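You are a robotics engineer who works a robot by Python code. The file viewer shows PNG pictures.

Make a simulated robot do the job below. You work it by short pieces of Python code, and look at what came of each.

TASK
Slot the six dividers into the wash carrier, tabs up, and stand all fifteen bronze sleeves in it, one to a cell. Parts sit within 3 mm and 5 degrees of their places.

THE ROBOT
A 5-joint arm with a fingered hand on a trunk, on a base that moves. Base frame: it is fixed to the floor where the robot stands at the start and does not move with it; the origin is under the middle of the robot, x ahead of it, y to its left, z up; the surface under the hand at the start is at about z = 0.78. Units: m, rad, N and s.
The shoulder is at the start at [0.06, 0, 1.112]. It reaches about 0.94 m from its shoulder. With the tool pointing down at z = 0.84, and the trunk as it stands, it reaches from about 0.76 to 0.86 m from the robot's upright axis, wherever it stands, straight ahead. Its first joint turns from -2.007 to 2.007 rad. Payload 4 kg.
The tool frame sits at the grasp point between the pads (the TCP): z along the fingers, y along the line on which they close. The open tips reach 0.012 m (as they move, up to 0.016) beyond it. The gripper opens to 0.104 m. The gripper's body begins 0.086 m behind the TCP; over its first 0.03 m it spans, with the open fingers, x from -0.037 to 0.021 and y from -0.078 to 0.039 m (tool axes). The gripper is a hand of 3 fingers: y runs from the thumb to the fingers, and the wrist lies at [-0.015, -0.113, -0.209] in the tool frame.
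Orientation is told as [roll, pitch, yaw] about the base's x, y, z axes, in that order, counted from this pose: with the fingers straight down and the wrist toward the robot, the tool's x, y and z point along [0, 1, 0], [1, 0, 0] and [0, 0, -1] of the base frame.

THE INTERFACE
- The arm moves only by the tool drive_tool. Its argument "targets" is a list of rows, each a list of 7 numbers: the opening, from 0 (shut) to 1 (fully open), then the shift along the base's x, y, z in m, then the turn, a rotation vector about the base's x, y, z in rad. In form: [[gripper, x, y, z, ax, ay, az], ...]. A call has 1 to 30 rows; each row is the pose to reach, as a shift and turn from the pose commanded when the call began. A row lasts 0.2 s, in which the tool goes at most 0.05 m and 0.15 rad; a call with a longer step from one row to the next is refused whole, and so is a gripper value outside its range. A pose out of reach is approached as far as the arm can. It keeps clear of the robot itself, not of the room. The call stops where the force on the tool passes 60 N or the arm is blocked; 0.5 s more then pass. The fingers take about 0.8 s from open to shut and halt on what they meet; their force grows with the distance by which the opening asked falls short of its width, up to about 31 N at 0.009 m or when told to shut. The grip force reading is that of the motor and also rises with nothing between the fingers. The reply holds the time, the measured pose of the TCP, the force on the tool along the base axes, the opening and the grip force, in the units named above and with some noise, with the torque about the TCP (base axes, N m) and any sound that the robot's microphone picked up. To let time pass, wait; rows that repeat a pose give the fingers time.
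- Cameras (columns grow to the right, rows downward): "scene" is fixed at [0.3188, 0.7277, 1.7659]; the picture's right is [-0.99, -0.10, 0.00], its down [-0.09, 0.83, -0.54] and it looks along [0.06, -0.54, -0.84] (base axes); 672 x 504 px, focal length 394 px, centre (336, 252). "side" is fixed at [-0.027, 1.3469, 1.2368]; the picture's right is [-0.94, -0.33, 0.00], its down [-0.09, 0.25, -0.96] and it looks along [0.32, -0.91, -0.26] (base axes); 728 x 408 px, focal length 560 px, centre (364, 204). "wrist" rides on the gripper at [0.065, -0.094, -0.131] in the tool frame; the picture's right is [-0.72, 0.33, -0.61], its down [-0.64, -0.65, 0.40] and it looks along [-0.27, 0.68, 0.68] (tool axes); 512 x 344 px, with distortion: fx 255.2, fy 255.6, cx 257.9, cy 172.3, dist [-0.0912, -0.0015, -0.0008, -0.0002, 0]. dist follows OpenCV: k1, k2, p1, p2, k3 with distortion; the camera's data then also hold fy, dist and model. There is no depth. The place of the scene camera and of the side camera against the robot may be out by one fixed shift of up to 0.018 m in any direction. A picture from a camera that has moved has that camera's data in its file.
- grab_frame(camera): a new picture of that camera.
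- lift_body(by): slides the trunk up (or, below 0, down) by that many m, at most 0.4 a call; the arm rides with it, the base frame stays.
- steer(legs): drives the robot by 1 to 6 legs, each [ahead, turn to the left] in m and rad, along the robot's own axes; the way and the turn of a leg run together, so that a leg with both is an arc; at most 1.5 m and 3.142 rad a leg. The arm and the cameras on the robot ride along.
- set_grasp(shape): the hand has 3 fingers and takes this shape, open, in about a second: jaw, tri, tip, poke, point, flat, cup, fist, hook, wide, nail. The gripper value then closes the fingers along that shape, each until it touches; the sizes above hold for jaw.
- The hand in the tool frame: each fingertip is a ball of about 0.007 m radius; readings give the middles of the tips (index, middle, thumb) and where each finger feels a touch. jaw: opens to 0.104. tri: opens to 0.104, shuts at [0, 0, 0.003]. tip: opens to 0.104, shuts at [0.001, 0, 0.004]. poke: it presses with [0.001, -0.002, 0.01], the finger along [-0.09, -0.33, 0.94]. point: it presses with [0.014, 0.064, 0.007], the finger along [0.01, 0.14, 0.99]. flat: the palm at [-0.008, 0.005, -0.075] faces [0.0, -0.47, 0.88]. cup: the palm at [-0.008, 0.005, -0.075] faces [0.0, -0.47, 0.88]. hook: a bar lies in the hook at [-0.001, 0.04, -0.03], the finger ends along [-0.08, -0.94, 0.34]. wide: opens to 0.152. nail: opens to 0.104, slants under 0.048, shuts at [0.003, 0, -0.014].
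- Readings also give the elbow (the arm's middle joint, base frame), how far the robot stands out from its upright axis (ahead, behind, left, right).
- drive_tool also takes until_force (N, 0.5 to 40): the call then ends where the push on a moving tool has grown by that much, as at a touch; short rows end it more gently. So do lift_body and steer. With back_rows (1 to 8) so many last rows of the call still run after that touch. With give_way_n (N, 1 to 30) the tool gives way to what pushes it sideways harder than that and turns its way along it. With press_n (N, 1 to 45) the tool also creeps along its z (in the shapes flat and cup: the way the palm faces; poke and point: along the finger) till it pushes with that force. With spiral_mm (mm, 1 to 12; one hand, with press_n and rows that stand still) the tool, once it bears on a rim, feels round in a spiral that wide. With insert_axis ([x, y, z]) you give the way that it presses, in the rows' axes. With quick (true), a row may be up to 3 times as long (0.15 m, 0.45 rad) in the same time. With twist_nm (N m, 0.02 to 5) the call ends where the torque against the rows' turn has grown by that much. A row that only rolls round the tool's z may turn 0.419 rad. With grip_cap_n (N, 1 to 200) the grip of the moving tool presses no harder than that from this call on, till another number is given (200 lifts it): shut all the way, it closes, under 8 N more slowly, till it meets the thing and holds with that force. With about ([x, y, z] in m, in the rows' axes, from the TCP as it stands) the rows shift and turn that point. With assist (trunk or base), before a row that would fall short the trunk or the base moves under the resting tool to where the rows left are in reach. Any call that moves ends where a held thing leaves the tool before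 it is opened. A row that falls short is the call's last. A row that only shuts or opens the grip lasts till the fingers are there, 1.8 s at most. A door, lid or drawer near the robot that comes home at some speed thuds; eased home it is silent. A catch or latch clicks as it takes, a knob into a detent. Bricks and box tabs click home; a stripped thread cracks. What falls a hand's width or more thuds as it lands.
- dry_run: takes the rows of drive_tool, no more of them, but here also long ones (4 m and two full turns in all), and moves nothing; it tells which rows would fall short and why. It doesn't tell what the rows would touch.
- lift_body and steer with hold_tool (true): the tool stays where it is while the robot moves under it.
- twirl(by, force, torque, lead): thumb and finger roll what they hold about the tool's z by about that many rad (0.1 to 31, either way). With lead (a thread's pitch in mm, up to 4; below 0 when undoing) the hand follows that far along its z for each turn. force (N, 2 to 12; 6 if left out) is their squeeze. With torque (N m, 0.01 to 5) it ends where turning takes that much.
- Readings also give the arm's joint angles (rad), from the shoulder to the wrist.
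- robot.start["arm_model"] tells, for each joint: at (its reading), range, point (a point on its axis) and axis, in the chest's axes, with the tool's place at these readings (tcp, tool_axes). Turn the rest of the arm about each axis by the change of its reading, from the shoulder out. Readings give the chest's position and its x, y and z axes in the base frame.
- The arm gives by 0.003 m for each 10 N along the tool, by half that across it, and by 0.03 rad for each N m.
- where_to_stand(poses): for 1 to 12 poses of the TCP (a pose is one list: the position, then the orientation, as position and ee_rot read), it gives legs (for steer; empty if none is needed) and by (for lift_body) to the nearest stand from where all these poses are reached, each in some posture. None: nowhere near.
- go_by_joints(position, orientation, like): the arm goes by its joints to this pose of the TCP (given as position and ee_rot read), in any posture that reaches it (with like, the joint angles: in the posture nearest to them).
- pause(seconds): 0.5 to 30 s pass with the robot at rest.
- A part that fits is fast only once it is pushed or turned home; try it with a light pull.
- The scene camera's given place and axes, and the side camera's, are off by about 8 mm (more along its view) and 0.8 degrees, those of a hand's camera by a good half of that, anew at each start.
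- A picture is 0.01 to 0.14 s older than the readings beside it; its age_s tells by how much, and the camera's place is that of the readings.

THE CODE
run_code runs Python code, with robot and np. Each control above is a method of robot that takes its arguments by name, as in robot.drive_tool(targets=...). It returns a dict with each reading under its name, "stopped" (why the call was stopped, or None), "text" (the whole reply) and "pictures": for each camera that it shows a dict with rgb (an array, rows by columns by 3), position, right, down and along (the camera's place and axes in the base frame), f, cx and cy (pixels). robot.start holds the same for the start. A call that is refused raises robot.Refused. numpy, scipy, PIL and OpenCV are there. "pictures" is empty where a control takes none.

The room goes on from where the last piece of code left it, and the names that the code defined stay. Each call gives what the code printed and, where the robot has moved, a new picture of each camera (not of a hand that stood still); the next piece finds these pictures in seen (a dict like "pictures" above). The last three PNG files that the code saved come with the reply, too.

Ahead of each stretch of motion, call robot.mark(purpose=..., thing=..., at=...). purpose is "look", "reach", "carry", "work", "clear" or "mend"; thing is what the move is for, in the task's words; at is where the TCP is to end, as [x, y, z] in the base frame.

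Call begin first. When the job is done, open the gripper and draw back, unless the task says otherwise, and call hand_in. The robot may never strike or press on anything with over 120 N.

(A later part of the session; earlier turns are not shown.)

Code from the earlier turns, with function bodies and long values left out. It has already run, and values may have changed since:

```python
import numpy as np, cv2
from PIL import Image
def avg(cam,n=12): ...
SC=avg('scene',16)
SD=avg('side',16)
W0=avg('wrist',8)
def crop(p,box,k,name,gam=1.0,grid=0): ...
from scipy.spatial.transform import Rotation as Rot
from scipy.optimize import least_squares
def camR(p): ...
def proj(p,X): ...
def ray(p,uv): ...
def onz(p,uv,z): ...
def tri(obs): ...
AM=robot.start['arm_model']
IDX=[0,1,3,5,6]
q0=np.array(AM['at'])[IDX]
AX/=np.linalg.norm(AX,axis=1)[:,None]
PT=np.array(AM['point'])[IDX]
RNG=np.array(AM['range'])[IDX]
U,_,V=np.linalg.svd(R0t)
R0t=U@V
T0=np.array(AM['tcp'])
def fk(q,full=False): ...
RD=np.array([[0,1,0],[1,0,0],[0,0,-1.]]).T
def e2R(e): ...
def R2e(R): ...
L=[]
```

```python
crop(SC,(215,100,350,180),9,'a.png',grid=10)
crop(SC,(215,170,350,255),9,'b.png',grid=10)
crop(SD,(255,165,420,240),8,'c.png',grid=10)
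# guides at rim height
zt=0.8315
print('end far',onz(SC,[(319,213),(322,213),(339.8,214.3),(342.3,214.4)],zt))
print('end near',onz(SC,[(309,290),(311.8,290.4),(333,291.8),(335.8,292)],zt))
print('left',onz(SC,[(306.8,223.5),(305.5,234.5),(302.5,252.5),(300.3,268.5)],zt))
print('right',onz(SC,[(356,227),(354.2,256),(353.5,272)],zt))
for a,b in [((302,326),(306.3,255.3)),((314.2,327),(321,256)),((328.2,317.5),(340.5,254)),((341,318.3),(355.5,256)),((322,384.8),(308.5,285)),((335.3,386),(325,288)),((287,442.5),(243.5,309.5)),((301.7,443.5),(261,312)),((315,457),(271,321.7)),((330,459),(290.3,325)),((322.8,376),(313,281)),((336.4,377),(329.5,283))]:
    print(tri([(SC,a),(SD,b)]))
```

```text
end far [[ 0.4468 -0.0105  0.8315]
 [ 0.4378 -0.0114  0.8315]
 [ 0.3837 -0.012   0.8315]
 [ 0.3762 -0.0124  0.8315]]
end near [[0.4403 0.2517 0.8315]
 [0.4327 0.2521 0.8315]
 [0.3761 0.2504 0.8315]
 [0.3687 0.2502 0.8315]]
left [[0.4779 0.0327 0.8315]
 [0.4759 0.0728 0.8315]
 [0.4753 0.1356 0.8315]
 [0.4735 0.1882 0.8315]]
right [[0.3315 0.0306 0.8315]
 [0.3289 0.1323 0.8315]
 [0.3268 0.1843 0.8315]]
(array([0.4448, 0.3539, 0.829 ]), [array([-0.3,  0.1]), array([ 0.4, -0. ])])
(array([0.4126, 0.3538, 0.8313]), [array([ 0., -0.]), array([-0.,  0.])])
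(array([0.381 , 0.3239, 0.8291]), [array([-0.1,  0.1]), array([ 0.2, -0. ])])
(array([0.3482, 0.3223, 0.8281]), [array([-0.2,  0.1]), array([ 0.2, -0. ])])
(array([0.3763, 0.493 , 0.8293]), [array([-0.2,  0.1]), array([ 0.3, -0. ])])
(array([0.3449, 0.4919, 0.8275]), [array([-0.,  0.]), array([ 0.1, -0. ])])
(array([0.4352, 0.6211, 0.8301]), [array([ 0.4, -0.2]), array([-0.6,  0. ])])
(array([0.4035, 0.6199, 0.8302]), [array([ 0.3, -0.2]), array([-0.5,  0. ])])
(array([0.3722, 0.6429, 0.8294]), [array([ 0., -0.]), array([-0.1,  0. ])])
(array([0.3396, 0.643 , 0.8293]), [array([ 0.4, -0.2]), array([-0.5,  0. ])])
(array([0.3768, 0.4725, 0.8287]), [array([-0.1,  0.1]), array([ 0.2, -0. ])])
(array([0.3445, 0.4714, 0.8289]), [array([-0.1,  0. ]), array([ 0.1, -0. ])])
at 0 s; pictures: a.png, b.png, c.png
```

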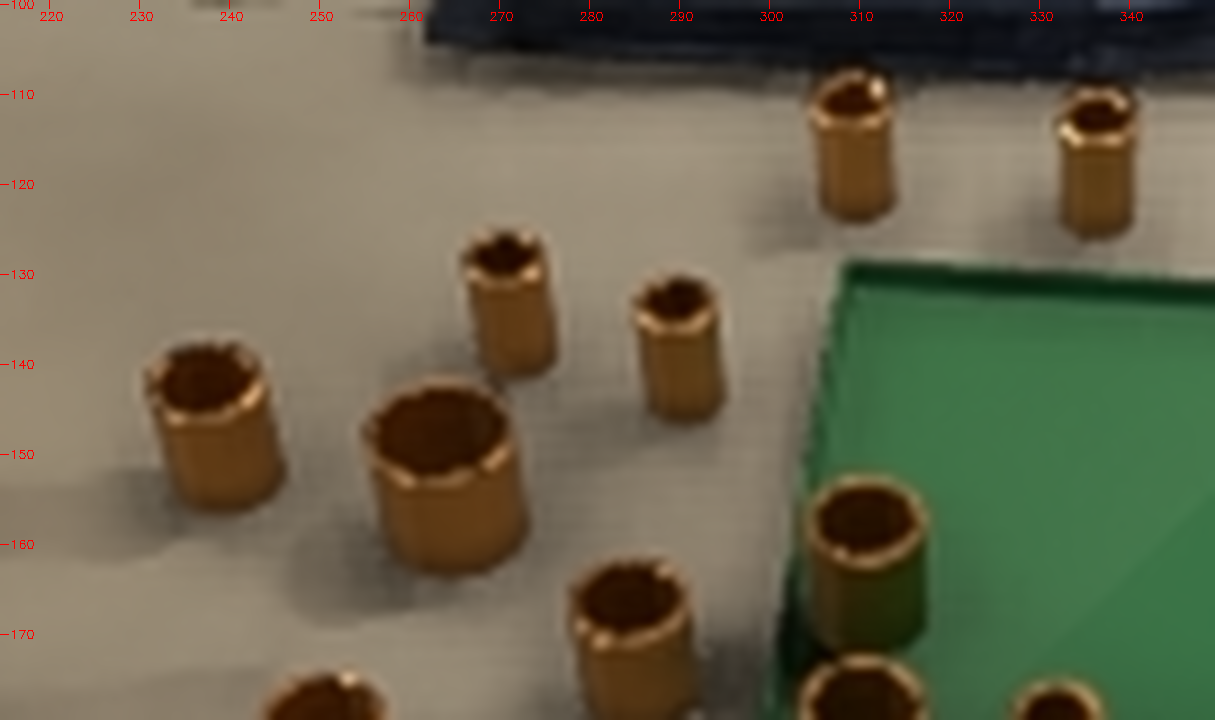

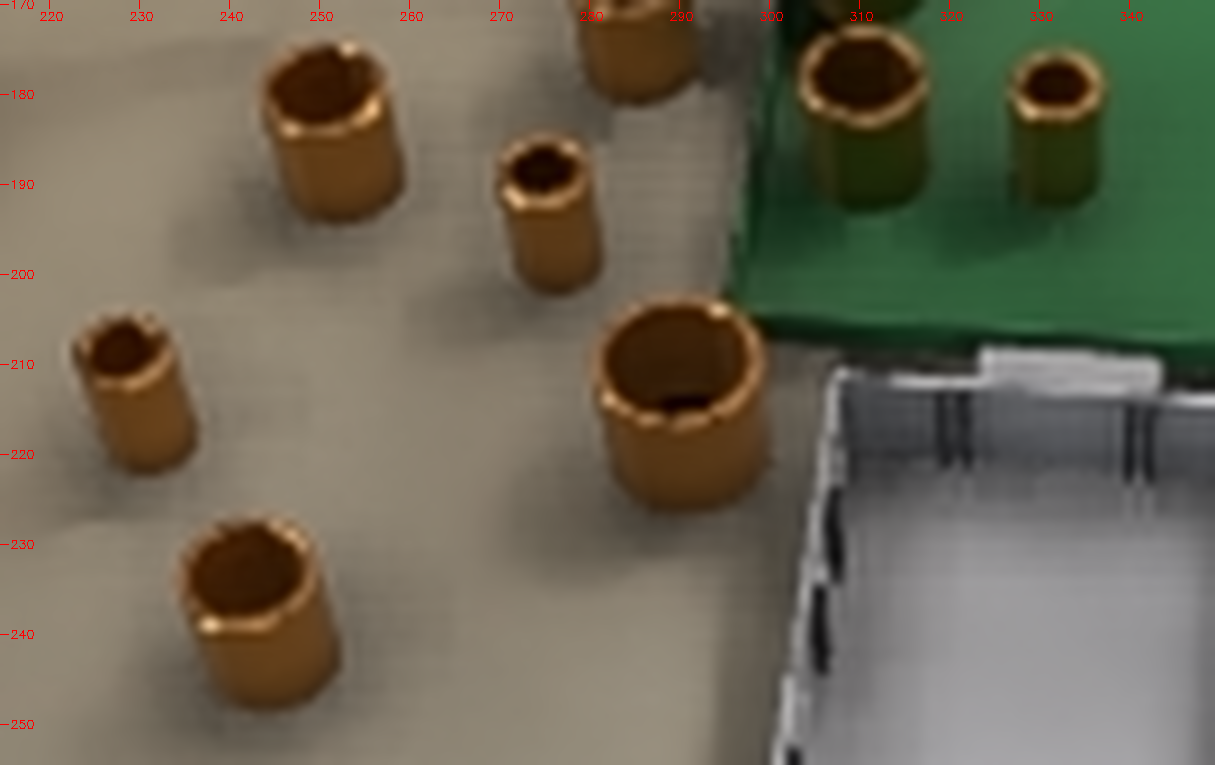

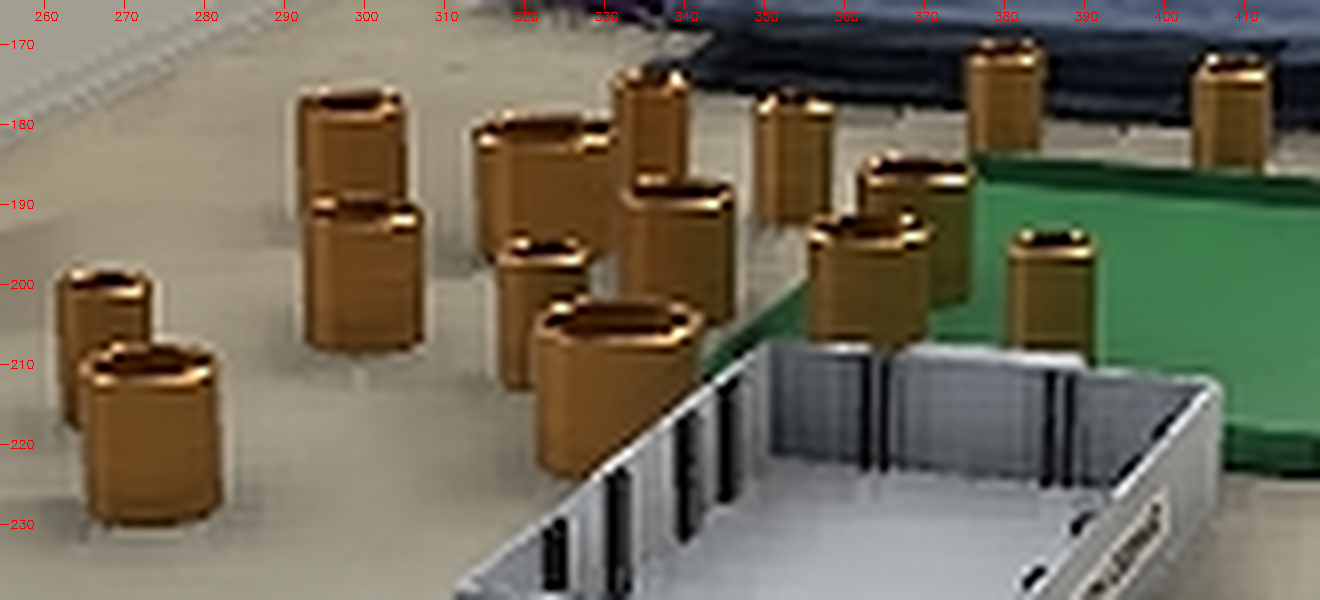

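```python
SL={ # scene rim centre, side rim centre, size
'S1':((309.2,110.3),(380,171),'S'),'S2':((336.2,112.3),(408.6,172.7),'S'),'S3':((270.5,128),(335.8,174.6),'S'),'S4':((289.6,132.8),(353.6,177.4),'S'),
'S5':((274.8,188.3),(322.4,195.4),'S'),'S6':((331.7,178.9),(386,194.5),'S'),'S7':((228.3,208.4),(267.5,199.6),'S'),
'M1':((237.3,141.7),(298.4,177.4),'M'),'M2':((284.3,166),(339.3,188.3),'M'),'M3':((310.5,157.3),(369,185.7),'M'),'M4':((310.1,177.9),(363,193),'M'),'M5':((250.6,179.3),(299.8,190.8),'M'),'M6':((242,233),(273,209.8),'M'),
'L1':((263,147.4),(322.6,181.1),'L'),'L2':((289.7,209.5),(331.6,204.4),'L')}
for k,(a,b,s_) in SL.items():
    X,e=tri([(SC,a),(SD,b)]); print(k,X,e, 'mm/px scene',np.dot(X-SC['position'],SC['along'])/SC['f']*1000, 'side',np.dot(X-SD['position'],SD['along'])/SD['f']*1000)
for k,uv in {'M1':(118,125),'L1':(93.5,186.5),'S3':(175,200.3),'S4':(160.5,252.5)}.items():
    X,e=tri([(SC,SL[k][0]),(SD,SL[k][1]),]); print(k,X,onz(W0,uv,X[2]),onz(W0,uv,0.83))
# slots of the dividers as the side camera sees them
def onplane(p,uv,P,n):
    d=ray(p,uv); return p['position']+d*(((P-p['position'])@n)/(d@n))[:,None]
nr=np.array([1,0.034,0]); nr/=np.linalg.norm(nr)
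print('B far',onplane(SD,[(306.3,255.3),(294.5,265),(283.5,274.5),(268,287.7),(257.7,297.3),(243.5,309.5),(278.5,267.7),(272,272.5),(245,328)],np.array([0.4448,0.3539,0.83]),nr))
print('B near',onplane(SD,[(321,256),(312.5,265),(304.3,272),(278.3,296.5),(266.7,306.2),(261,312),(299.5,264.8),(294,270),(263,331)],np.array([0.4126,0.3538,0.83]),nr))
print('Y far2',onplane(SD,[(309.3,285.5),(302,308),(286,322),(272.3,323),(296.5,286),(289.5,292)],np.array([0.3763-.002,0.493,0.83]),nr))
print('Y near2',onplane(SD,[(325.8,289),(316,312),(301,327),(291.3,326),(311.5,292),(305,298)],np.array([0.3449-.002,0.4919,0.83]),nr))
print('Y far1',onplane(SD,[(341,254.5),(333,273),(321.3,285),(314,282),(329.5,255),(324,260)],np.array([0.381-.002,0.3239,0.83]),nr))
print('Y near1',onplane(SD,[(356,256.5),(350.3,273),(340,285),(330.3,284),(347,255.5),(342,260)],np.array([0.3482-.002,0.3223,0.83]),nr))
```

```text
S1 [ 0.5462 -0.4787  0.8357] [array([-1. ,  0.4]), array([ 1.1, -0.2])] mm/px scene 3.6757209111082534 side 3.480335005007868
S2 [ 0.4448 -0.4771  0.8369] [array([-0.6,  0.2]), array([ 0.7, -0.2])] mm/px scene 3.6565716255257925 side 3.419640836840134
S3 [ 0.6679 -0.3676  0.8366] [array([-0.8,  0.3]), array([ 0.9, -0.1])] mm/px scene 3.5382575168636294 side 3.3682623331068235
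S4 [ 0.5971 -0.3501  0.836 ] [array([-1. ,  0.3]), array([ 1.1, -0.2])] mm/px scene 3.5053100682425042 side 3.299865060343349
S5 [ 0.5983 -0.089   0.8372] [array([-0.5,  0.2]), array([ 0.6, -0.1])] mm/px scene 3.1433426981444477 side 2.8755615507353527
S6 [ 0.424  -0.1432  0.8416] [array([-0.5,  0.2]), array([ 0.5, -0.1])] mm/px scene 3.183895064419683 side 2.8629226443308933
S7 [0.7235 0.0058 0.8374] [array([-0.7,  0.2]), array([ 0.7, -0. ])] mm/px scene 3.030401041766249 side 2.7923877058076125
M1 [ 0.7679 -0.2865  0.8364] [array([-0.8,  0.3]), array([ 0.9, -0.1])] mm/px scene 3.441194117160599 side 3.293201166921129
M2 [ 0.5858 -0.1891  0.8364] [array([-0.5,  0.2]), array([ 0.6, -0.1])] mm/px scene 3.281240795531267 side 3.0316044828535014
M3 [ 0.5052 -0.2327  0.8411] [array([-0.6,  0.2]), array([ 0.7, -0.1])] mm/px scene 3.3197537456338493 side 3.054692543284198
M4 [ 0.4932 -0.1413  0.8407] [array([-0.4,  0.1]), array([ 0.5, -0.1])] mm/px scene 3.1930138980815808 side 2.8994024497244455
M5 [ 0.6831 -0.1186  0.8371] [array([-0.8,  0.2]), array([ 0.8, -0.1])] mm/px scene 3.196589841234503 side 2.9718793057477026
M6 [0.6611 0.0908 0.8364] [array([-0.6,  0.2]), array([ 0.7, -0. ])] mm/px scene 2.9065772673694217 side 2.619266362021021
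L1 [ 0.6746 -0.2698  0.8347] [array([-0.7,  0.2]), array([ 0.8, -0.1])] mm/px scene 3.4086871941852723 side 3.2139890044962387
L2 [ 0.5375 -0.0103  0.8362] [array([-0.5,  0.2]), array([ 0.6, -0.1])] mm/px scene 3.0287219438767874 side 2.713790163891551
M1 [ 0.7679 -0.2865  0.8364] [[ 0.7681 -0.2698  0.8364]] [[ 0.7726 -0.2707  0.83  ]]
L1 [ 0.6746 -0.2698  0.8347] [[ 0.6765 -0.2515  0.8347]] [[ 0.6785 -0.2519  0.83  ]]
S3 [ 0.6679 -0.3676  0.8366] [[ 0.6699 -0.3505  0.8366]] [[ 0.6725 -0.3531  0.83  ]]
S4 [ 0.5971 -0.3501  0.836 ] [[ 0.6013 -0.3316  0.836 ]] [[ 0.6023 -0.3336  0.83  ]]
B far [[0.4447 0.356  0.8296]
 [0.4427 0.4153 0.8305]
 [0.441  0.4658 0.8303]
 [0.4388 0.5301 0.8304]
 [0.4375 0.5692 0.8289]
 [0.4358 0.6185 0.8289]
 [0.4403 0.4855 0.8515]
 [0.4394 0.5121 0.8524]
 [0.4358 0.6174 0.7949]]
B near [[0.4126 0.3538 0.8313]
 [0.411  0.3997 0.8287]
 [0.4096 0.4407 0.8298]
 [0.4058 0.5543 0.8287]
 [0.4043 0.5979 0.8304]
 [0.4036 0.6182 0.8295]
 [0.4089 0.4617 0.8524]
 [0.4081 0.4867 0.8517]
 [0.4037 0.6148 0.7938]]
Y far2 [[0.3742 0.4952 0.8295]
 [0.373  0.5303 0.8014]
 [0.3708 0.596  0.8065]
 [0.3692 0.6443 0.8284]
 [0.3724 0.5501 0.8514]
 [0.3714 0.5784 0.8524]]
Y near2 [[0.3429 0.4933 0.8264]
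 [0.3412 0.5413 0.8039]
 [0.339  0.6055 0.8075]
 [0.3378 0.6415 0.8272]
 [0.3406 0.5587 0.8486]
 [0.3397 0.5862 0.8498]]
Y far1 [[0.3789 0.3275 0.8294]
 [0.3772 0.3762 0.8072]
 [0.375  0.4401 0.8078]
 [0.3738 0.4755 0.8284]
 [0.3766 0.394  0.852 ]
 [0.3756 0.4237 0.8524]]
Y near1 [[0.3461 0.3265 0.8287]
 [0.3448 0.3637 0.8068]
 [0.3427 0.4253 0.8063]
 [0.3409 0.4768 0.8296]
 [0.3441 0.3831 0.8511]
 [0.3431 0.4124 0.8524]]
at 0 s; pictures: none, as the robot has not moved
```

```python
import json,pickle
def Rz(a): return Rot.from_rotvec([0,0,a]).as_matrix()
def Ry(a): return Rot.from_rotvec([0,a,0]).as_matrix()
def wrap(a): return (a+np.pi)%(2*np.pi)-np.pi
RC=fk(np.zeros(5))[1]; WT=np.array([-0.0151,-0.1136,-0.2092]); AT=np.array([0,0.6018,0.7986])
class St: pass
G=St(); G.log=[]; G.views=[]
def upd(r):
    G.r=r; G.p=np.array(r['position']); G.R=e2R(r['ee_rot']); G.q=np.array(r['joint angles'])[IDX]
    G.c=np.array(r['chest position']); A=np.array(r['chest axes']); G.th=np.arctan2(A[0][1],A[0][0])
    G.log.append({k:v for k,v in r.items() if k!='pictures'})
upd(robot.start); G.c=np.array([0,0,1.112])
G.cp=T0+G.c; G.cR=R0t.copy(); G.g=1.0
def shoulder(c=None,th=None):
    c=G.c if c is None else c; th=G.th if th is None else th
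    return c+0.06*np.array([np.cos(th),np.sin(th),0])
def poseB(p,beta,q7,S=None):
    S=shoulder() if S is None else S
    R1=Ry(beta)@Rz(q7)@RC; w=R1@WT; d=np.array(p[:2])-S[:2]
    az=np.arctan2(d[1],d[0])+np.arcsin(w[1]/np.hypot(*d))
    return Rz(az)@R1
def toB(p,R,S=None):
    S=shoulder() if S is None else S
    w=p+R@WT-S; az=np.arctan2(w[1],w[0]); a=Rz(-az)@R@AT
    beta=np.arctan2(a[0],a[2])%(2*np.pi); M=Ry(-beta)@Rz(-az)@R@RC.T
    return beta,np.arctan2(M[1,0]-M[0,1],M[0,0]+M[1,1]),a[1]
def ik(p,R,c=None,th=None):
    c=G.c if c is None else c; th=G.th if th is None else th
    S=shoulder(c,th); beta,q7,err=toB(p,R,S); w=p+R@WT-S; az=np.arctan2(w[1],w[0]); r=np.hypot(w[0],w[1])
    l1=np.hypot(.0373,.3394); l2=np.hypot(.0373,.3546); o1=np.arctan2(.0373,.3394); o2=np.arctan2(.0373,.3546)
    d=np.hypot(r,w[2]); e=np.arccos(np.clip((d*d-l1*l1-l2*l2)/(2*l1*l2),-1,1))
    q2=np.arctan2(r,w[2])-np.arctan2(l2*np.sin(e),l1+l2*np.cos(e))-o1; q4=e+o1+o2
    return np.array([wrap(th-az),q2,q4,beta-q2-q4,q7]),d,err
print(ik(G.cp,G.cR),q0)
def Rn(naz,phi,lam=0):
    y=np.array([np.cos(naz),np.sin(naz),0]); t=np.array([-y[1],y[0],0]); z=np.array([0,0,-1.])*np.cos(phi)+t*np.sin(phi)
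    R=np.c_[np.cross(y,z),y,z]
    return Rot.from_rotvec(t*lam).as_matrix()@R
# camera in the tool frame
CR_t=camR(W0)@R0t; CP_t=R0t.T@(W0['position']-G.cp); print(CP_t,CR_t)
def wcam(p,R):
    M=CR_t@R.T; d={k:W0[k] for k in('f','fy','cx','cy','dist')}; d.update(position=p+R@CP_t,right=M[0],down=M[1],along=M[2]); return d
OFF=np.array([0.003,0.017,-0.003])
car=np.array([[0.4836,-0.0136,0.8316],[0.33,-0.0176,0.8324],[0.3221,0.2532,0.831],[0.4763,0.2574,0.8317]])+OFF
ims=[]
for p,b,q7 in [((0.42,0.03,0.95),np.pi,0),((0.42,0.06,0.95),np.pi,0.6),((0.42,0.05,0.93),2.9,0.0),((0.44,0.05,0.93),2.9,-0.5)]:
    p=np.array(p); R=poseB(p,b,q7); print(ik(p,R),R2e(R))
    im=W0['rgb'].copy(); uv=proj(wcam(p,R),car); cv2.polylines(im,[uv.astype(np.int32)],True,(255,0,0),2); ims.append(im)
Image.fromarray(np.vstack([np.hstack(ims[:2]),np.hstack(ims[2:])])).save('a.png')
for a,b in [((124,185),(178,131)),((176,84),(344,97))]: print('sill',tri([(SC,a),(SD,b)]))
```

```text
(array([0.5865, 0.4929, 1.6631, 0.3399, 0.011 ]), np.float64(0.5228255303872404), np.float64(-2.708592717174443e-06)) [0.5864 0.4929 1.6631 0.3398 0.011 ]
[ 0.0649 -0.0931 -0.1311] [[-0.7201  0.3247 -0.6132]
 [-0.6394 -0.6537  0.4047]
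 [-0.2694  0.6835  0.6784]]
(array([-0.0413,  0.2915,  2.126 ,  0.7241, -0.    ]), np.float64(0.4028538430749024), np.float64(-9.503205002380863e-06)) [-0.      0.6458  0.0413]
(array([-0.0765,  0.2638,  2.1674,  0.7104,  0.6   ]), np.float64(0.3909944008228714), np.float64(-2.3275519034720998e-05)) [-0.      0.6458 -0.5235]
(array([-0.0965,  0.2097,  2.3215,  0.3688,  0.    ]), np.float64(0.3453724693507286), np.float64(-9.503205002380647e-06)) [-0.      0.4042  0.0965]
(array([-0.1403,  0.259 ,  2.2454,  0.3956, -0.5   ]), np.float64(0.3681665989632485), np.float64(4.763283199458272e-06)) [-0.1265  0.4297  0.575 ]
sill (array([0.9179, 0.1128, 1.0337]), [array([-1.7,  0.4]), array([1.6, 0.2])])
sill (array([ 0.6827, -0.1402,  1.1454]), [array([53.8,  5.5]), array([-43.2, -12.6])])
at 0 s; pictures: a.png
```

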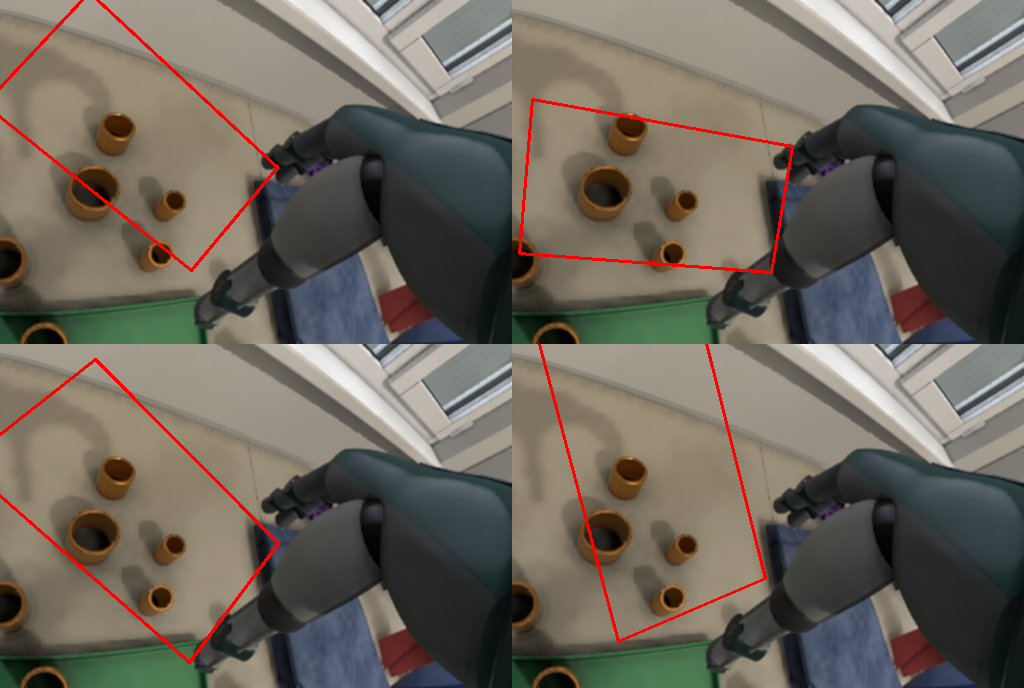

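```python
def show(r,extra=()):
    print({k:r.get(k) for k in ('stopped','time','position','ee_rot','wrist_force','moment','grip_width','grip_force')+tuple(extra)})
KNOWN=set(robot.start.keys())
def drive(poses,gs=None,dry=False,quiet=False,**kw):
    """poses: list of (p,R) in the base frame"""
    if gs is None: gs=[G.g]*len(poses)
    if np.isscalar(gs): gs=[gs]*len(poses)
    r=None
    for i in range(0,len(poses),30):
        P=poses[i:i+30]
        rows=[[float(np.clip(g,0,1)),*map(float,p-G.cp),*map(float,Rot.from_matrix(R@G.cR.T).as_rotvec())] for (p,R),g in zip(P,gs[i:i+30])]
        if dry:
            print(robot.dry_run(targets=rows)['text']); return
        r=robot.drive_tool(targets=rows,**kw); upd(r); G.g=rows[-1][0]
        new={k:v for k,v in r.items() if k not in KNOWN}
        if new and not quiet: print(new)
        if r['stopped']:
            print('STOPPED',r['text'][:400]); resync(); break
        G.cp,G.cR=np.array(P[-1][0],float),P[-1][1]
    if not quiet: show(r)
    return r
def truepose():
    p=robot.grab_frame(camera='wrist')['pictures']['wrist']; R=camR(p).T@CR_t
    return p['position']-R@CP_t,R
def resync():
    G.cp,G.cR=truepose()
def round_path(W,rad=0.04,n=12):
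    W=[np.array(w,float) for w in W]; out=[W[0]]
    for i in range(1,len(W)-1):
        a,b,c=W[i-1],W[i],W[i+1]; rr=rad[i-1] if hasattr(rad,'__len__') else rad
        la=max(np.linalg.norm((b-a)[:3]),1e-6); lc=max(np.linalg.norm((c-b)[:3]),1e-6)
        p0=b+(a-b)*min(.5,rr/la); p2=b+(c-b)*min(.5,rr/lc)
        for t in np.linspace(0,1,n): out.append((1-t)**2*p0+2*t*(1-t)*b+t*t*p2)
    out.append(W[-1]); D=[]
    for a,b in zip(out[:-1],out[1:]):
        m=max(2,int(np.linalg.norm((b-a)[:3])/0.004+np.abs((b-a)[3:5]).sum()/0.015))
        D+= [a+(b-a)*t for t in np.linspace(0,1,m,endpoint=False)]
    return np.array(D+[out[-1]])
def plan(W,v=0.042,w=0.13,rad=0.04,ramp=2.0):
    """W: waypoints [x,y,z,beta,q7,grip]; starts at the commanded pose"""
    b,q7,_=toB(G.cp,G.cR); D=round_path([np.r_[G.cp,b,q7,G.g]]+list(W),rad)
    Rs=[poseB(d[:3],d[3],d[4]) for d in D]
    ds=[max(np.linalg.norm(D[i+1,:3]-D[i,:3])/v,Rot.from_matrix(Rs[i+1]@Rs[i].T).magnitude()/w,1e-9) for i in range(len(D)-1)]
    s=np.r_[0,np.cumsum(ds)]; L=s[-1]
    n=max(2,int(np.ceil(L+ramp-1)))
    vel=np.minimum(1,np.minimum(np.arange(1,n+1),np.arange(n,0,-1))/ramp)
    while vel.sum()<L:
        n+=1; vel=np.minimum(1,np.minimum(np.arange(1,n+1),np.arange(n,0,-1))/ramp)
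    ss=np.cumsum(vel)/vel.sum()*L
    X=np.array([np.interp(ss,s,D[:,j]) for j in range(6)]).T
    return [(x[:3],poseB(x[:3],x[3],x[4])) for x in X],list(X[:,5])
def go(W,dry=False,kw={},**k):
    P,gs=plan(W,**k)
    Q=np.array([ik(p,R)[0] for p,R in P]); 
    if dry or (Q<RNG[:,0]).any() or (Q>RNG[:,1]).any(): print(len(P),'rows; qmin',Q.min(0),'qmax',Q.max(0))
    return drive(P,gs,dry=dry,**kw)
def look(name,n=10,cams=('wrist',)):
    out={}
    for c in cams: out[c]=avg(c,n if c=='wrist' else 5)
    if 'wrist' in out:
        p=out['wrist']; R=camR(p).T@CR_t; out['tp']=p['position']-R@CP_t; out['tR']=R
    out['name']=name; out['r']=G.log[-1]; G.views.append(out); return out
W0['tp']=G.cp.copy(); W0['tR']=G.cR.copy()
robot.mark(purpose='reach',thing='blue divider (passing over the wash carrier)',at=[0.42,0.06,0.955])
go([[0.42,0.06,0.955,np.pi,0.6,1.0]],dry=True)
r=go([[0.42,0.06,0.955,np.pi,0.6,1.0]])
V1=look('car1',16)
print(r['text'])
print(V1['tp'],R2e(V1['tR']),G.cp,R2e(G.cR)); p,R=fk(G.q); print(p+G.c,R2e(R))
crop(V1['wrist'],(0,60,320,320),4,'a.png',grid=20)
```

```text
12 rows; qmin [-0.0765  0.2301  1.7049  0.3536  0.0378] qmax [0.5705 0.4667 2.1647 0.7245 0.6   ]
every row is in reach
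fingertips at the last pose, as now bent (base frame): [[0.462, 0.043, 0.918], [0.453, 0.028, 0.916], [0.378, 0.084, 0.989]]
{"joints allow a turn about the tool's z of": [0.0, 0.0]}
{'stopped': None, 'time': 2.9, 'position': [0.4196, 0.0626, 0.9528], 'ee_rot': [0.001, 0.643, -0.527], 'wrist_force': [0.3, 0.0, -0.2], 'moment': [0.0, -0.02, -0.02], 'grip_width': 0.1037, 'grip_force': 0.0}
time: 2.9
position: [0.4196, 0.0626, 0.9528]
ee_rot: [0.001, 0.643, -0.527]
wrist_force: [0.3, 0.0, -0.2]
moment: [0.0, -0.02, -0.02]
grip_width: 0.1037
grip_force: 0.0
shape: jaw
fingertips: [[0.0057, 0.0582, 0.003], [-0.0111, 0.0594, 0.0046], [0.0002, -0.0597, 0.002]]
joint angles: [-0.082, 0.258, 0.0, 2.169, 0.0, 0.71, 0.609]
elbow: [0.1823, 0.0074, 1.4291]
joints allow a turn about the tool's z of: [0.0, 0.0]
trunk travel left (down, up): [-0.625, 0.365]
robot x, y, heading: [-0.0012, 0.0021, 0.007]
stands out: [0.5, 0.286, 0.326, 0.326]
chest position: [-0.0002, 0.0011, 1.1124]
chest axes: [[1.0, 0.0, -0.0001], [0.0, 1.0, -0.0001], [0.0001, 0.0001, 1.0]]
[0.4203 0.0621 0.9507] [ 0.0039  0.6436 -0.5235] [0.42  0.06  0.955] [-0.      0.6458 -0.5235]
[0.42   0.0633 0.9521] [ 0.0033  0.642  -0.525 ]
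at 3 s; pictures: scene, wrist, side, a.png
```

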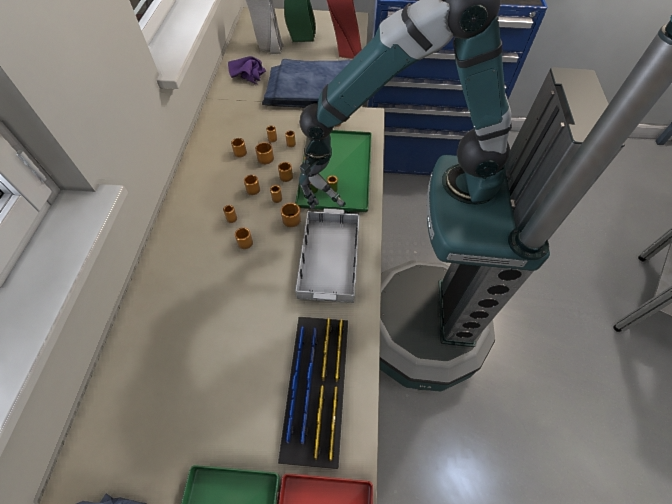

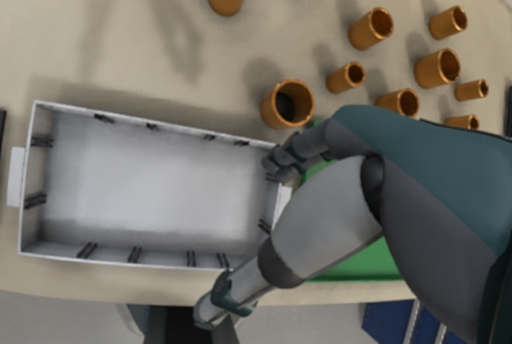

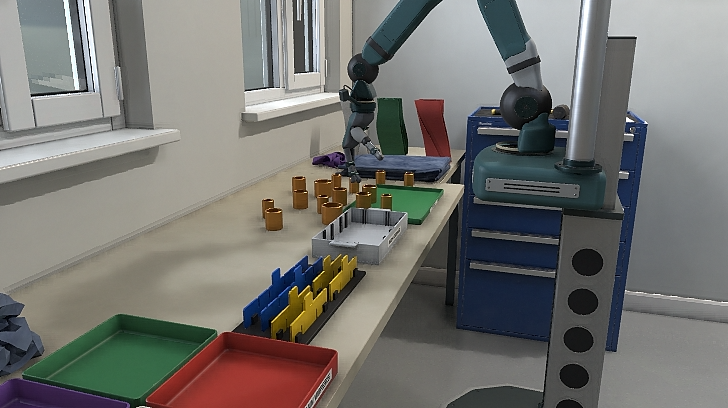

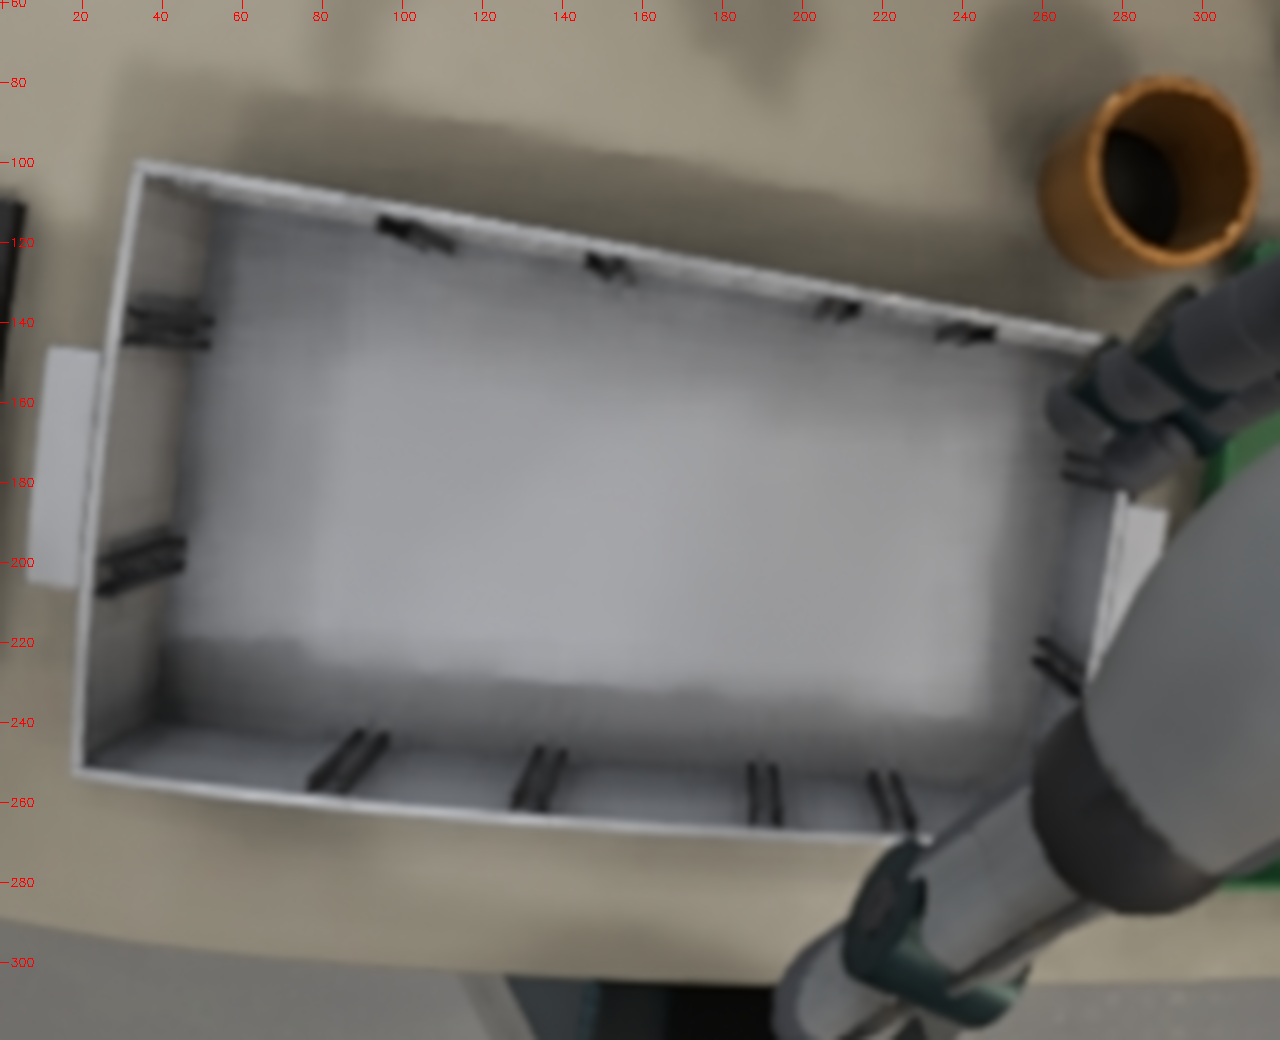

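```python
print(seen['wrist']['position'],V1['wrist']['position'],r['pictures']['wrist']['position'] if r['pictures'] else None)
for i in range(4):
    p=robot.grab_frame(camera='wrist')['pictures']['wrist']; print(p['position'],p['along'],p['right'],p['age_s'])
print(ik(G.cp,G.cR)[0], ik(V1['tp'],V1['tR']))
w=V1['wrist']
for z in(0.826,0.83):
    print(onz(w,[(34.5,100.3),(19,252.3),(275,144),(231,269.5)],z))
crop(w,(0,125,80,225),10,'a.png',grid=10)
crop(w,(65,225,245,280),7,'b.png',grid=10)
crop(w,(80,100,290,240),6,'c.png',grid=10)
```

```text
[0.4562 0.1157 1.1116] [0.4562 0.1157 1.1116] None
[0.4562 0.1157 1.1116] [-0.0129 -0.3006 -0.9537] [ 0.181  -0.9387  0.2934] 0.088
[0.4562 0.1157 1.1116] [-0.0129 -0.3006 -0.9537] [ 0.181  -0.9387  0.2934] 0.088
[0.4562 0.1157 1.1116] [-0.0129 -0.3006 -0.9537] [ 0.181  -0.9387  0.2934] 0.088
[0.4562 0.1157 1.1116] [-0.0129 -0.3006 -0.9537] [ 0.181  -0.9387  0.2934] 0.088
[-0.0736  0.2542  2.1639  0.7235  0.5971] (array([-0.0781,  0.2623,  2.1684,  0.7073,  0.604 ]), np.float64(0.39069558296680723), np.float64(0.0013355202640380156))
[[0.4828 0.2654 0.826 ]
 [0.3287 0.2615 0.826 ]
 [0.489  0.0111 0.826 ]
 [0.3335 0.0367 0.826 ]]
[[0.4825 0.2633 0.83  ]
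 [0.3305 0.2595 0.83  ]
 [0.4886 0.0125 0.83  ]
 [0.3352 0.0378 0.83  ]]
at 3 s; pictures: a.png, b.png, c.png
```

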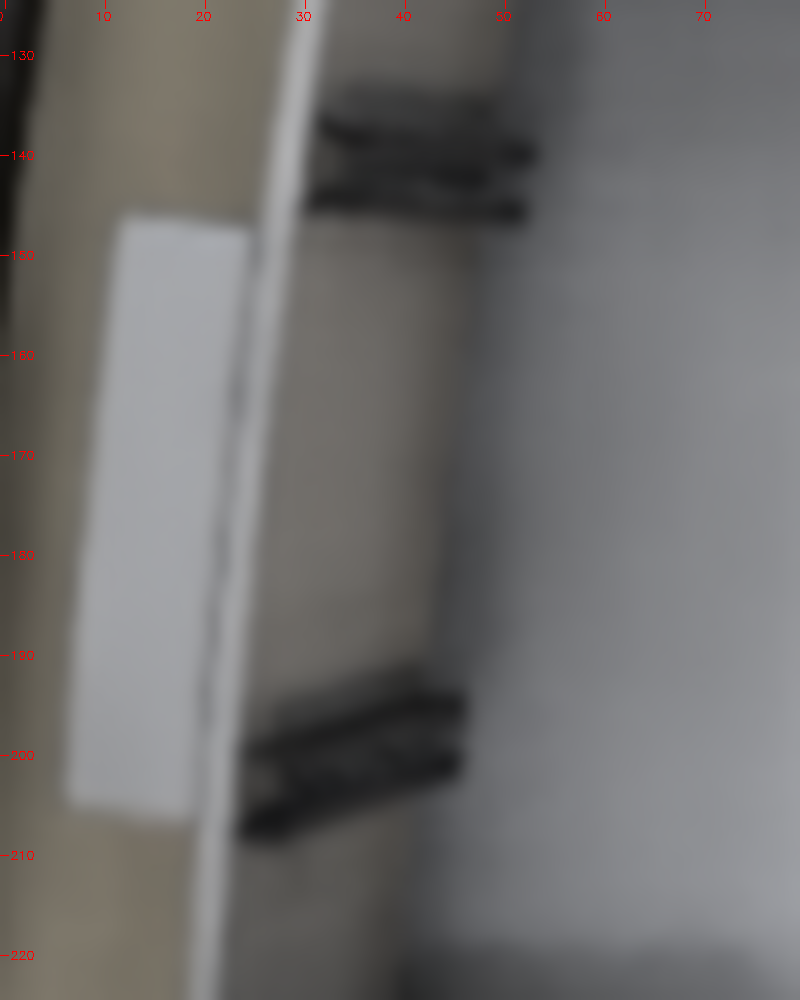

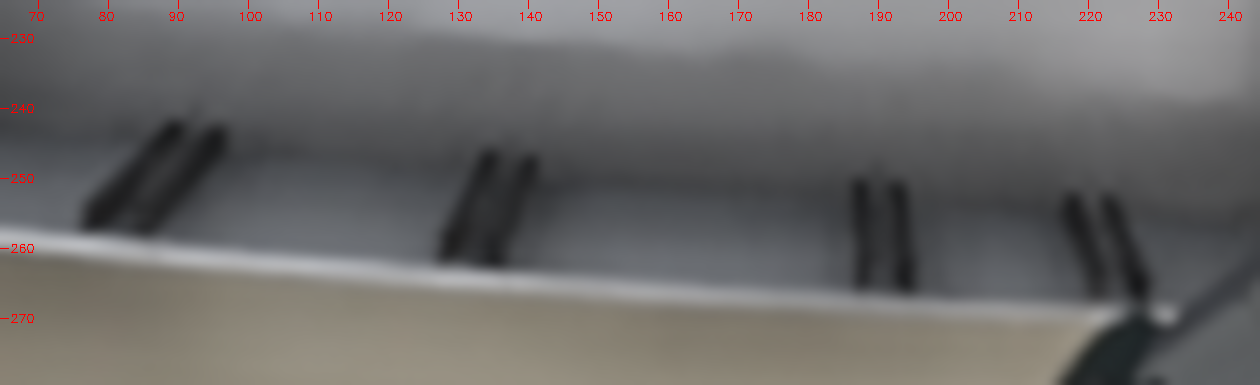

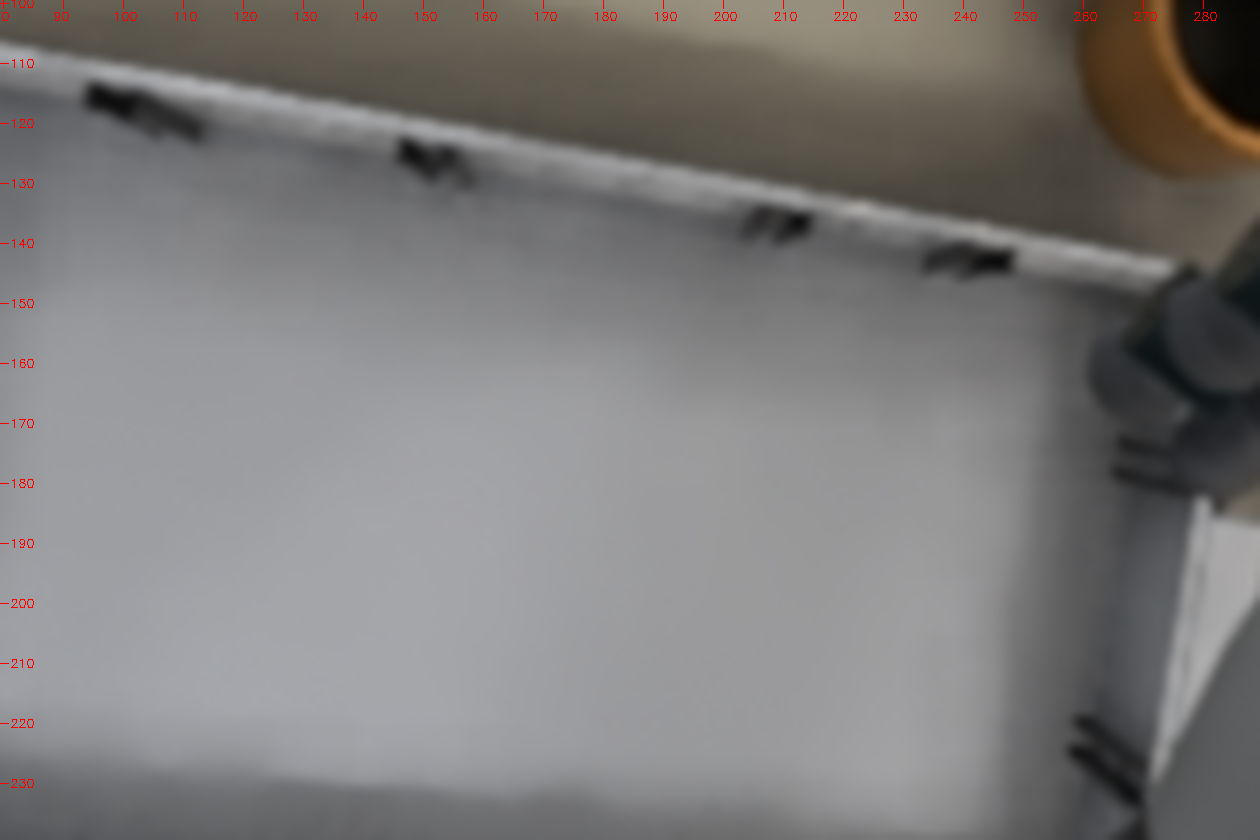

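```python
from scipy.optimize import minimize
def arc(P,d,a):
    x,y,t=P; ch=d*np.sinc(a/2/np.pi); return np.array([x+ch*np.cos(t+a/2),y+ch*np.sin(t+a/2),t+a])
def line_err(P,p,R):
    S=np.array([P[0]+.06*np.cos(P[2]),P[1]+.06*np.sin(P[2])]); W=(p+R@WT)[:2]; h=(R@AT)[:2]; h/=np.linalg.norm(h); d=W-S
    return d[0]*h[1]-d[1]*h[0], np.linalg.norm(d), wrap(P[2]-np.arctan2(d[1],d[0]))
dg=np.pi/180
ar,ac=1.95*dg,1.5*dg
def stands(phis):
    f1,f2,fy=phis
    Ysl=[np.array([0.418,0.046,.85]),np.array([0.417,0.086,.85]),np.array([0.415,0.149,.85]),np.array([0.414,0.201,.85])]
    L=[(np.array([0.4155,0.479,.85]),Rn(ar,f1)),(np.array([0.447,0.117,.85]),Rn(ac,f1)),
       (np.array([0.447,0.504,.85]),Rn(ar+np.pi,f2)),(np.array([0.384,0.116,.85]),Rn(ac,f2))]
    for (p,fl),s_ in zip([((0.353,0.403),1),((0.385,0.414),0),((0.381,0.569),1),((0.348,0.577),0)],Ysl):
        L+=[(np.array([*p,.85]),Rn(ar+np.pi*fl,fy)),(s_,Rn(ac-np.pi/2,fy))]
    return L
def seq(x,P0):
    P=P0; out=[]
    for d,a in x.reshape(-1,2): P=arc(P,d,a); out.append(P)
    return out
def plan_base(P0,L,x0,free0=False):
    def un(x): return (x[1:],np.r_[P0[:2],x[0]]) if free0 else (x,P0)
    def cost(x):
        y,_=un(x); y=y.reshape(-1,2); return np.sum(np.sqrt(y[:,0]**2+(.35*y[:,1])**2+1e-4))+(0.1*x[0] if free0 else 0)
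    def eq(x): return [line_err(P,*l)[0] for P,l in zip(seq(*un(x)),L)]
    def iq(x):
        o=[]; y,Q=un(x)
        for P,l,(d,a) in zip(seq(y,Q),L,y.reshape(-1,2)):
            e,r_,j=line_err(P,*l); o+=[r_-0.32,0.63-r_,1.80-j,-0.0-P[0],0.0-arc(Q,d/2,a/2)[0]]; Q=P
        return o
    s=minimize(cost,x0,constraints=[{'type':'eq','fun':eq},{'type':'ineq','fun':iq}],method='SLSQP',options={'maxiter':500})
    y,Q=un(s.x); print(s.success,s.fun,Q)
    for P,l,m in zip(seq(y,Q),L,y.reshape(-1,2)): print(m,P[:2],round(P[2]/dg),np.array(line_err(P,*l)))
    return s.x
x0=np.array([1.7,.4,0,-.36,0,.38,0,-.38,0,.15,0,.4,-.5,-.4,.5,.4,-.5,-.4,.5,.4,-.5,-.4,.5,.4,-.5])
for fy in (25,30):
    xs=plan_base(np.zeros(3),stands((5*dg,10*dg,fy*dg)),x0,True)
```

```text
False 7.93845625924079 [0.     0.     1.4552]
[0.348  0.4623] [-0.0398  0.3426] 110 [0.0116 0.3658 1.8   ]
[-0.5106 -2.5188] [-0.3451  0.1065] -34 [ 0.0806  0.63   -0.6143]
[0.5388 2.4873] [-0.0166  0.3523] 108 [-0.0084  0.6126  1.6392]
[-0.4163 -0.9377] [-0.078  -0.0442] 54 [0.0232 0.32   0.7682]
[0.1878 1.0719] [-0.0626  0.1341] 116 [-0.0118  0.6382  1.4936]
[ 0.4523 -1.1939] [-0.      0.5554] 47 [-0.0074  0.5197  1.8457]
[-0.4418  1.3514] [-0.028   0.1475] 125 [0.0796 0.3551 1.8589]
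[ 0.479  -1.3269] [-0.003   0.5914] 49 [-0.0116  0.5188  1.8621]
[-0.3283  1.4596] [0.     0.2915] 132 [0.0144 0.6305 1.7427]
[ 0.3765 -1.4633] [-0.0028  0.6352] 49 [-0.0194  0.5012  1.842 ]
[-0.3754  1.3688] [-0.0164  0.2887] 127 [0.0356 0.32   1.7825]
[ 0.4124 -1.3765] [0.    0.669] 48 [-0.0254  0.4834  1.8205]
False 6.514980914926776 [0.     0.     1.5415]
[0.3536 0.117 ] [-0.0103  0.3533] 95 [0.0188 0.32   1.5683]
[-0.1477 -1.4913] [-0.0925  0.2469] 10 [0.2262 0.4077 0.6141]
[0.1642 1.8506] [-0.0273  0.3728] 116 [-0.0299  0.6261  1.8052]
[-0.4031 -1.2216] [-0.089  -0.0007] 46 [0.0607 0.3194 0.7348]
[0.1514 1.0983] [-0.0568  0.1396] 109 [-0.0458  0.6305  1.3474]
[ 0.4066 -0.9417] [0.0006 0.5271] 55 [0.0266 0.4946 1.9653]
[-0.407   1.0955] [-0.0265  0.1411] 117 [0.1116 0.3439 1.7589]
[ 0.4336 -1.0837] [-0.      0.5529] 55 [0.0185 0.4831 1.9617]
[-0.3027  1.2118] [-0.0001  0.2684] 125 [-0.0014  0.6437  1.5588]
[ 0.3402 -1.209 ] [-0.0004  0.5882] 55 [0.0038 0.4594 1.9345]
[-0.3603  1.0874] [-0.0209  0.246 ] 118 [0.0396 0.3271 1.5563]
[ 0.3932 -1.0803] [0.0001 0.6198] 56 [-0.0068  0.4422  1.9179]
at 3 s; pictures: none, as the robot has not moved
```

```python
def steer(legs,hold=False,**kw):
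    c0,t0=G.c.copy(),G.th
    r=robot.steer(legs=[[float(a),float(b)] for a,b in legs],**({'hold_tool':True} if hold else {}),**kw); upd(r)
    if not hold:
        M=Rz(G.th-t0); G.cp=G.c+M@(G.cp-c0); G.cR=M@G.cR
    P=np.r_[c0[:2],t0]
    for d,a in legs: P=arc(P,d,a)
    show(r,('robot x, y, heading','chest position','joint angles')); print('planned',P,'got',G.c,G.th)
    if r['stopped']: print(r['text'][:300])
    return r
robot.mark(purpose='reach',thing='blue divider',at=[0.37,0.42,0.955])
r=steer([[0,1.68]],hold=True)
V2=look('car2',16); print(V2['tp'],R2e(V2['tR'])); print(r['text'])
```

```text
{'stopped': None, 'time': 16.6, 'position': [0.4219, 0.0489, 0.951], 'ee_rot': [-0.002, 0.648, -0.548], 'wrist_force': [-0.2, -0.4, -0.1], 'moment': [0.03, 0.0, 0.01], 'grip_width': 0.1037, 'grip_force': 0.1, 'robot x, y, heading': [-0.001, -0.0016, 1.654], 'chest position': [-0.0002, 0.0009, 1.1124], 'joint angles': [1.744, 0.417, 0.0, 1.925, 0.0, 0.801, 0.456]}
planned [-0.0002  0.0011  1.68  ] got [-0.0002  0.0009  1.1124] 1.6516869562314027
[0.4227 0.049  0.9516] [-0.0017  0.649  -0.5488]
time: 16.6
position: [0.4219, 0.0489, 0.951]
ee_rot: [-0.002, 0.648, -0.548]
wrist_force: [-0.2, -0.4, -0.1]
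moment: [0.03, 0.0, 0.01]
grip_width: 0.1037
grip_force: 0.1
shape: jaw
fingertips: [[0.0057, 0.0582, 0.003], [-0.0111, 0.0594, 0.0046], [0.0002, -0.0597, 0.002]]
joint angles: [1.744, 0.417, 0.0, 1.925, 0.0, 0.801, 0.456]
elbow: [0.1667, 0.0436, 1.4044]
trunk travel left (down, up): [-0.625, 0.365]
robot x, y, heading: [-0.001, -0.0016, 1.654]
stands out: [0.286, 0.286, 0.326, 0.503]
chest position: [-0.0002, 0.0009, 1.1124]
chest axes: [[-0.0808, 0.9967, 0.0001], [-0.9967, -0.0808, 0.0001], [0.0001, -0.0001, 1.0]]
at 17 s; pictures: scene, wrist, side
```

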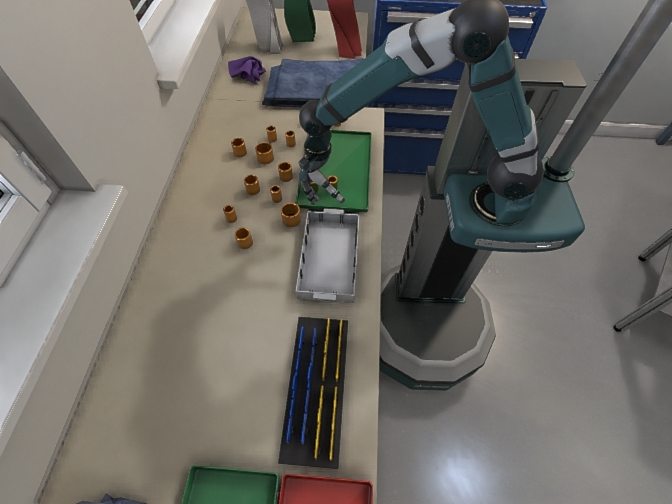

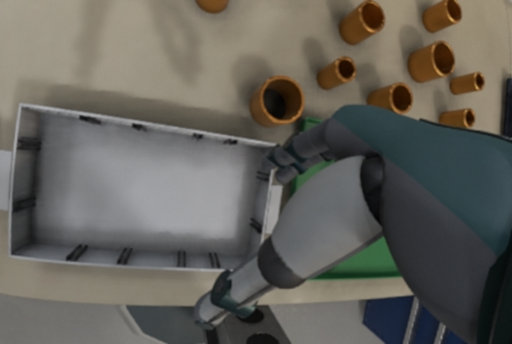

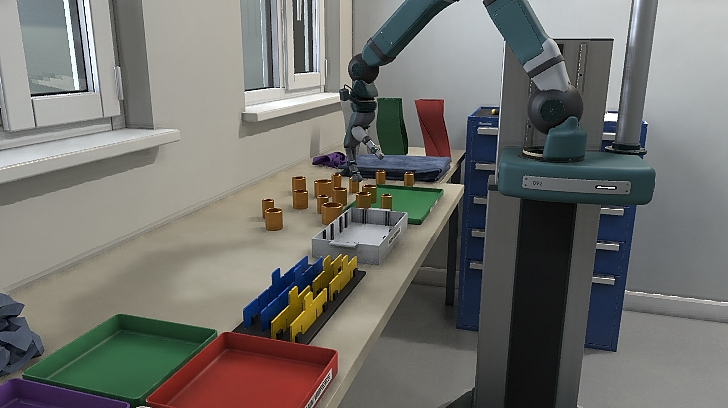

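```python
resync()
def base(): return np.array([G.c[0],G.c[1],G.th])
def solve_arc(p,R,a,d0,P0=None):
    P0=base() if P0 is None else P0
    s=least_squares(lambda x:[line_err(arc(P0,x[0],a),p,R)[0]],[d0]); P=arc(P0,s.x[0],a)
    print('arc',round(s.x[0],4),round(a,3),'->',P[:2],round(P[2]/dg,1),'err,r,J1',np.array(line_err(P,p,R)),'mid x',round(arc(P0,s.x[0]/2,a/2)[0],3)); return s.x[0],P
d,P=solve_arc(np.array([0.4155,0.479,.85]),Rn(ar,5*dg),0.06,0.4)
solve_arc(np.array([0.447,0.117,.85]),Rn(ac,5*dg),-0.06,-0.4,P)
robot.mark(purpose='reach',thing='blue divider',at=[0.38,0.46,0.955])
r=steer([[d,0.06]])
V3=look('rack1',16,('wrist','scene','side')); print(V3['tp'],R2e(V3['tR']),G.cp,R2e(G.cR))
crop(V3['wrist'],(0,0,512,344),3,'a.png',grid=20,gam=.8)
```

```text
arc 0.3313 0.06 -> [-0.0369  0.3301] 98.1 err,r,J1 [0.     0.3523 1.5625] mid x -0.016
arc -0.3593 -0.06 -> [ 0.0029 -0.0269] 94.6 err,r,J1 [-0.      0.3397  1.5104] mid x -0.014
{'stopped': None, 'time': 19.1, 'position': [0.3797, 0.4129, 0.951], 'ee_rot': [-0.002, 0.65, -0.486], 'wrist_force': [-0.6, -0.6, -0.1], 'moment': [-0.01, -0.01, -0.03], 'grip_width': 0.1037, 'grip_force': 0.1, 'robot x, y, heading': [-0.0406, 0.3354, 1.712], 'chest position': [-0.0375, 0.3368, 1.1121], 'joint angles': [1.744, 0.417, 0.0, 1.925, 0.0, 0.801, 0.456]}
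planned [-0.0369  0.3301  1.7117] got [-0.0375  0.3368  1.1121] 1.714899634537138
[0.3829 0.413  0.9513] [-0.0006  0.6487 -0.4825] [0.3815 0.4115 0.9513] [-0.0017  0.649  -0.4855]
at 19 s; pictures: scene, wrist, side, a.png
```

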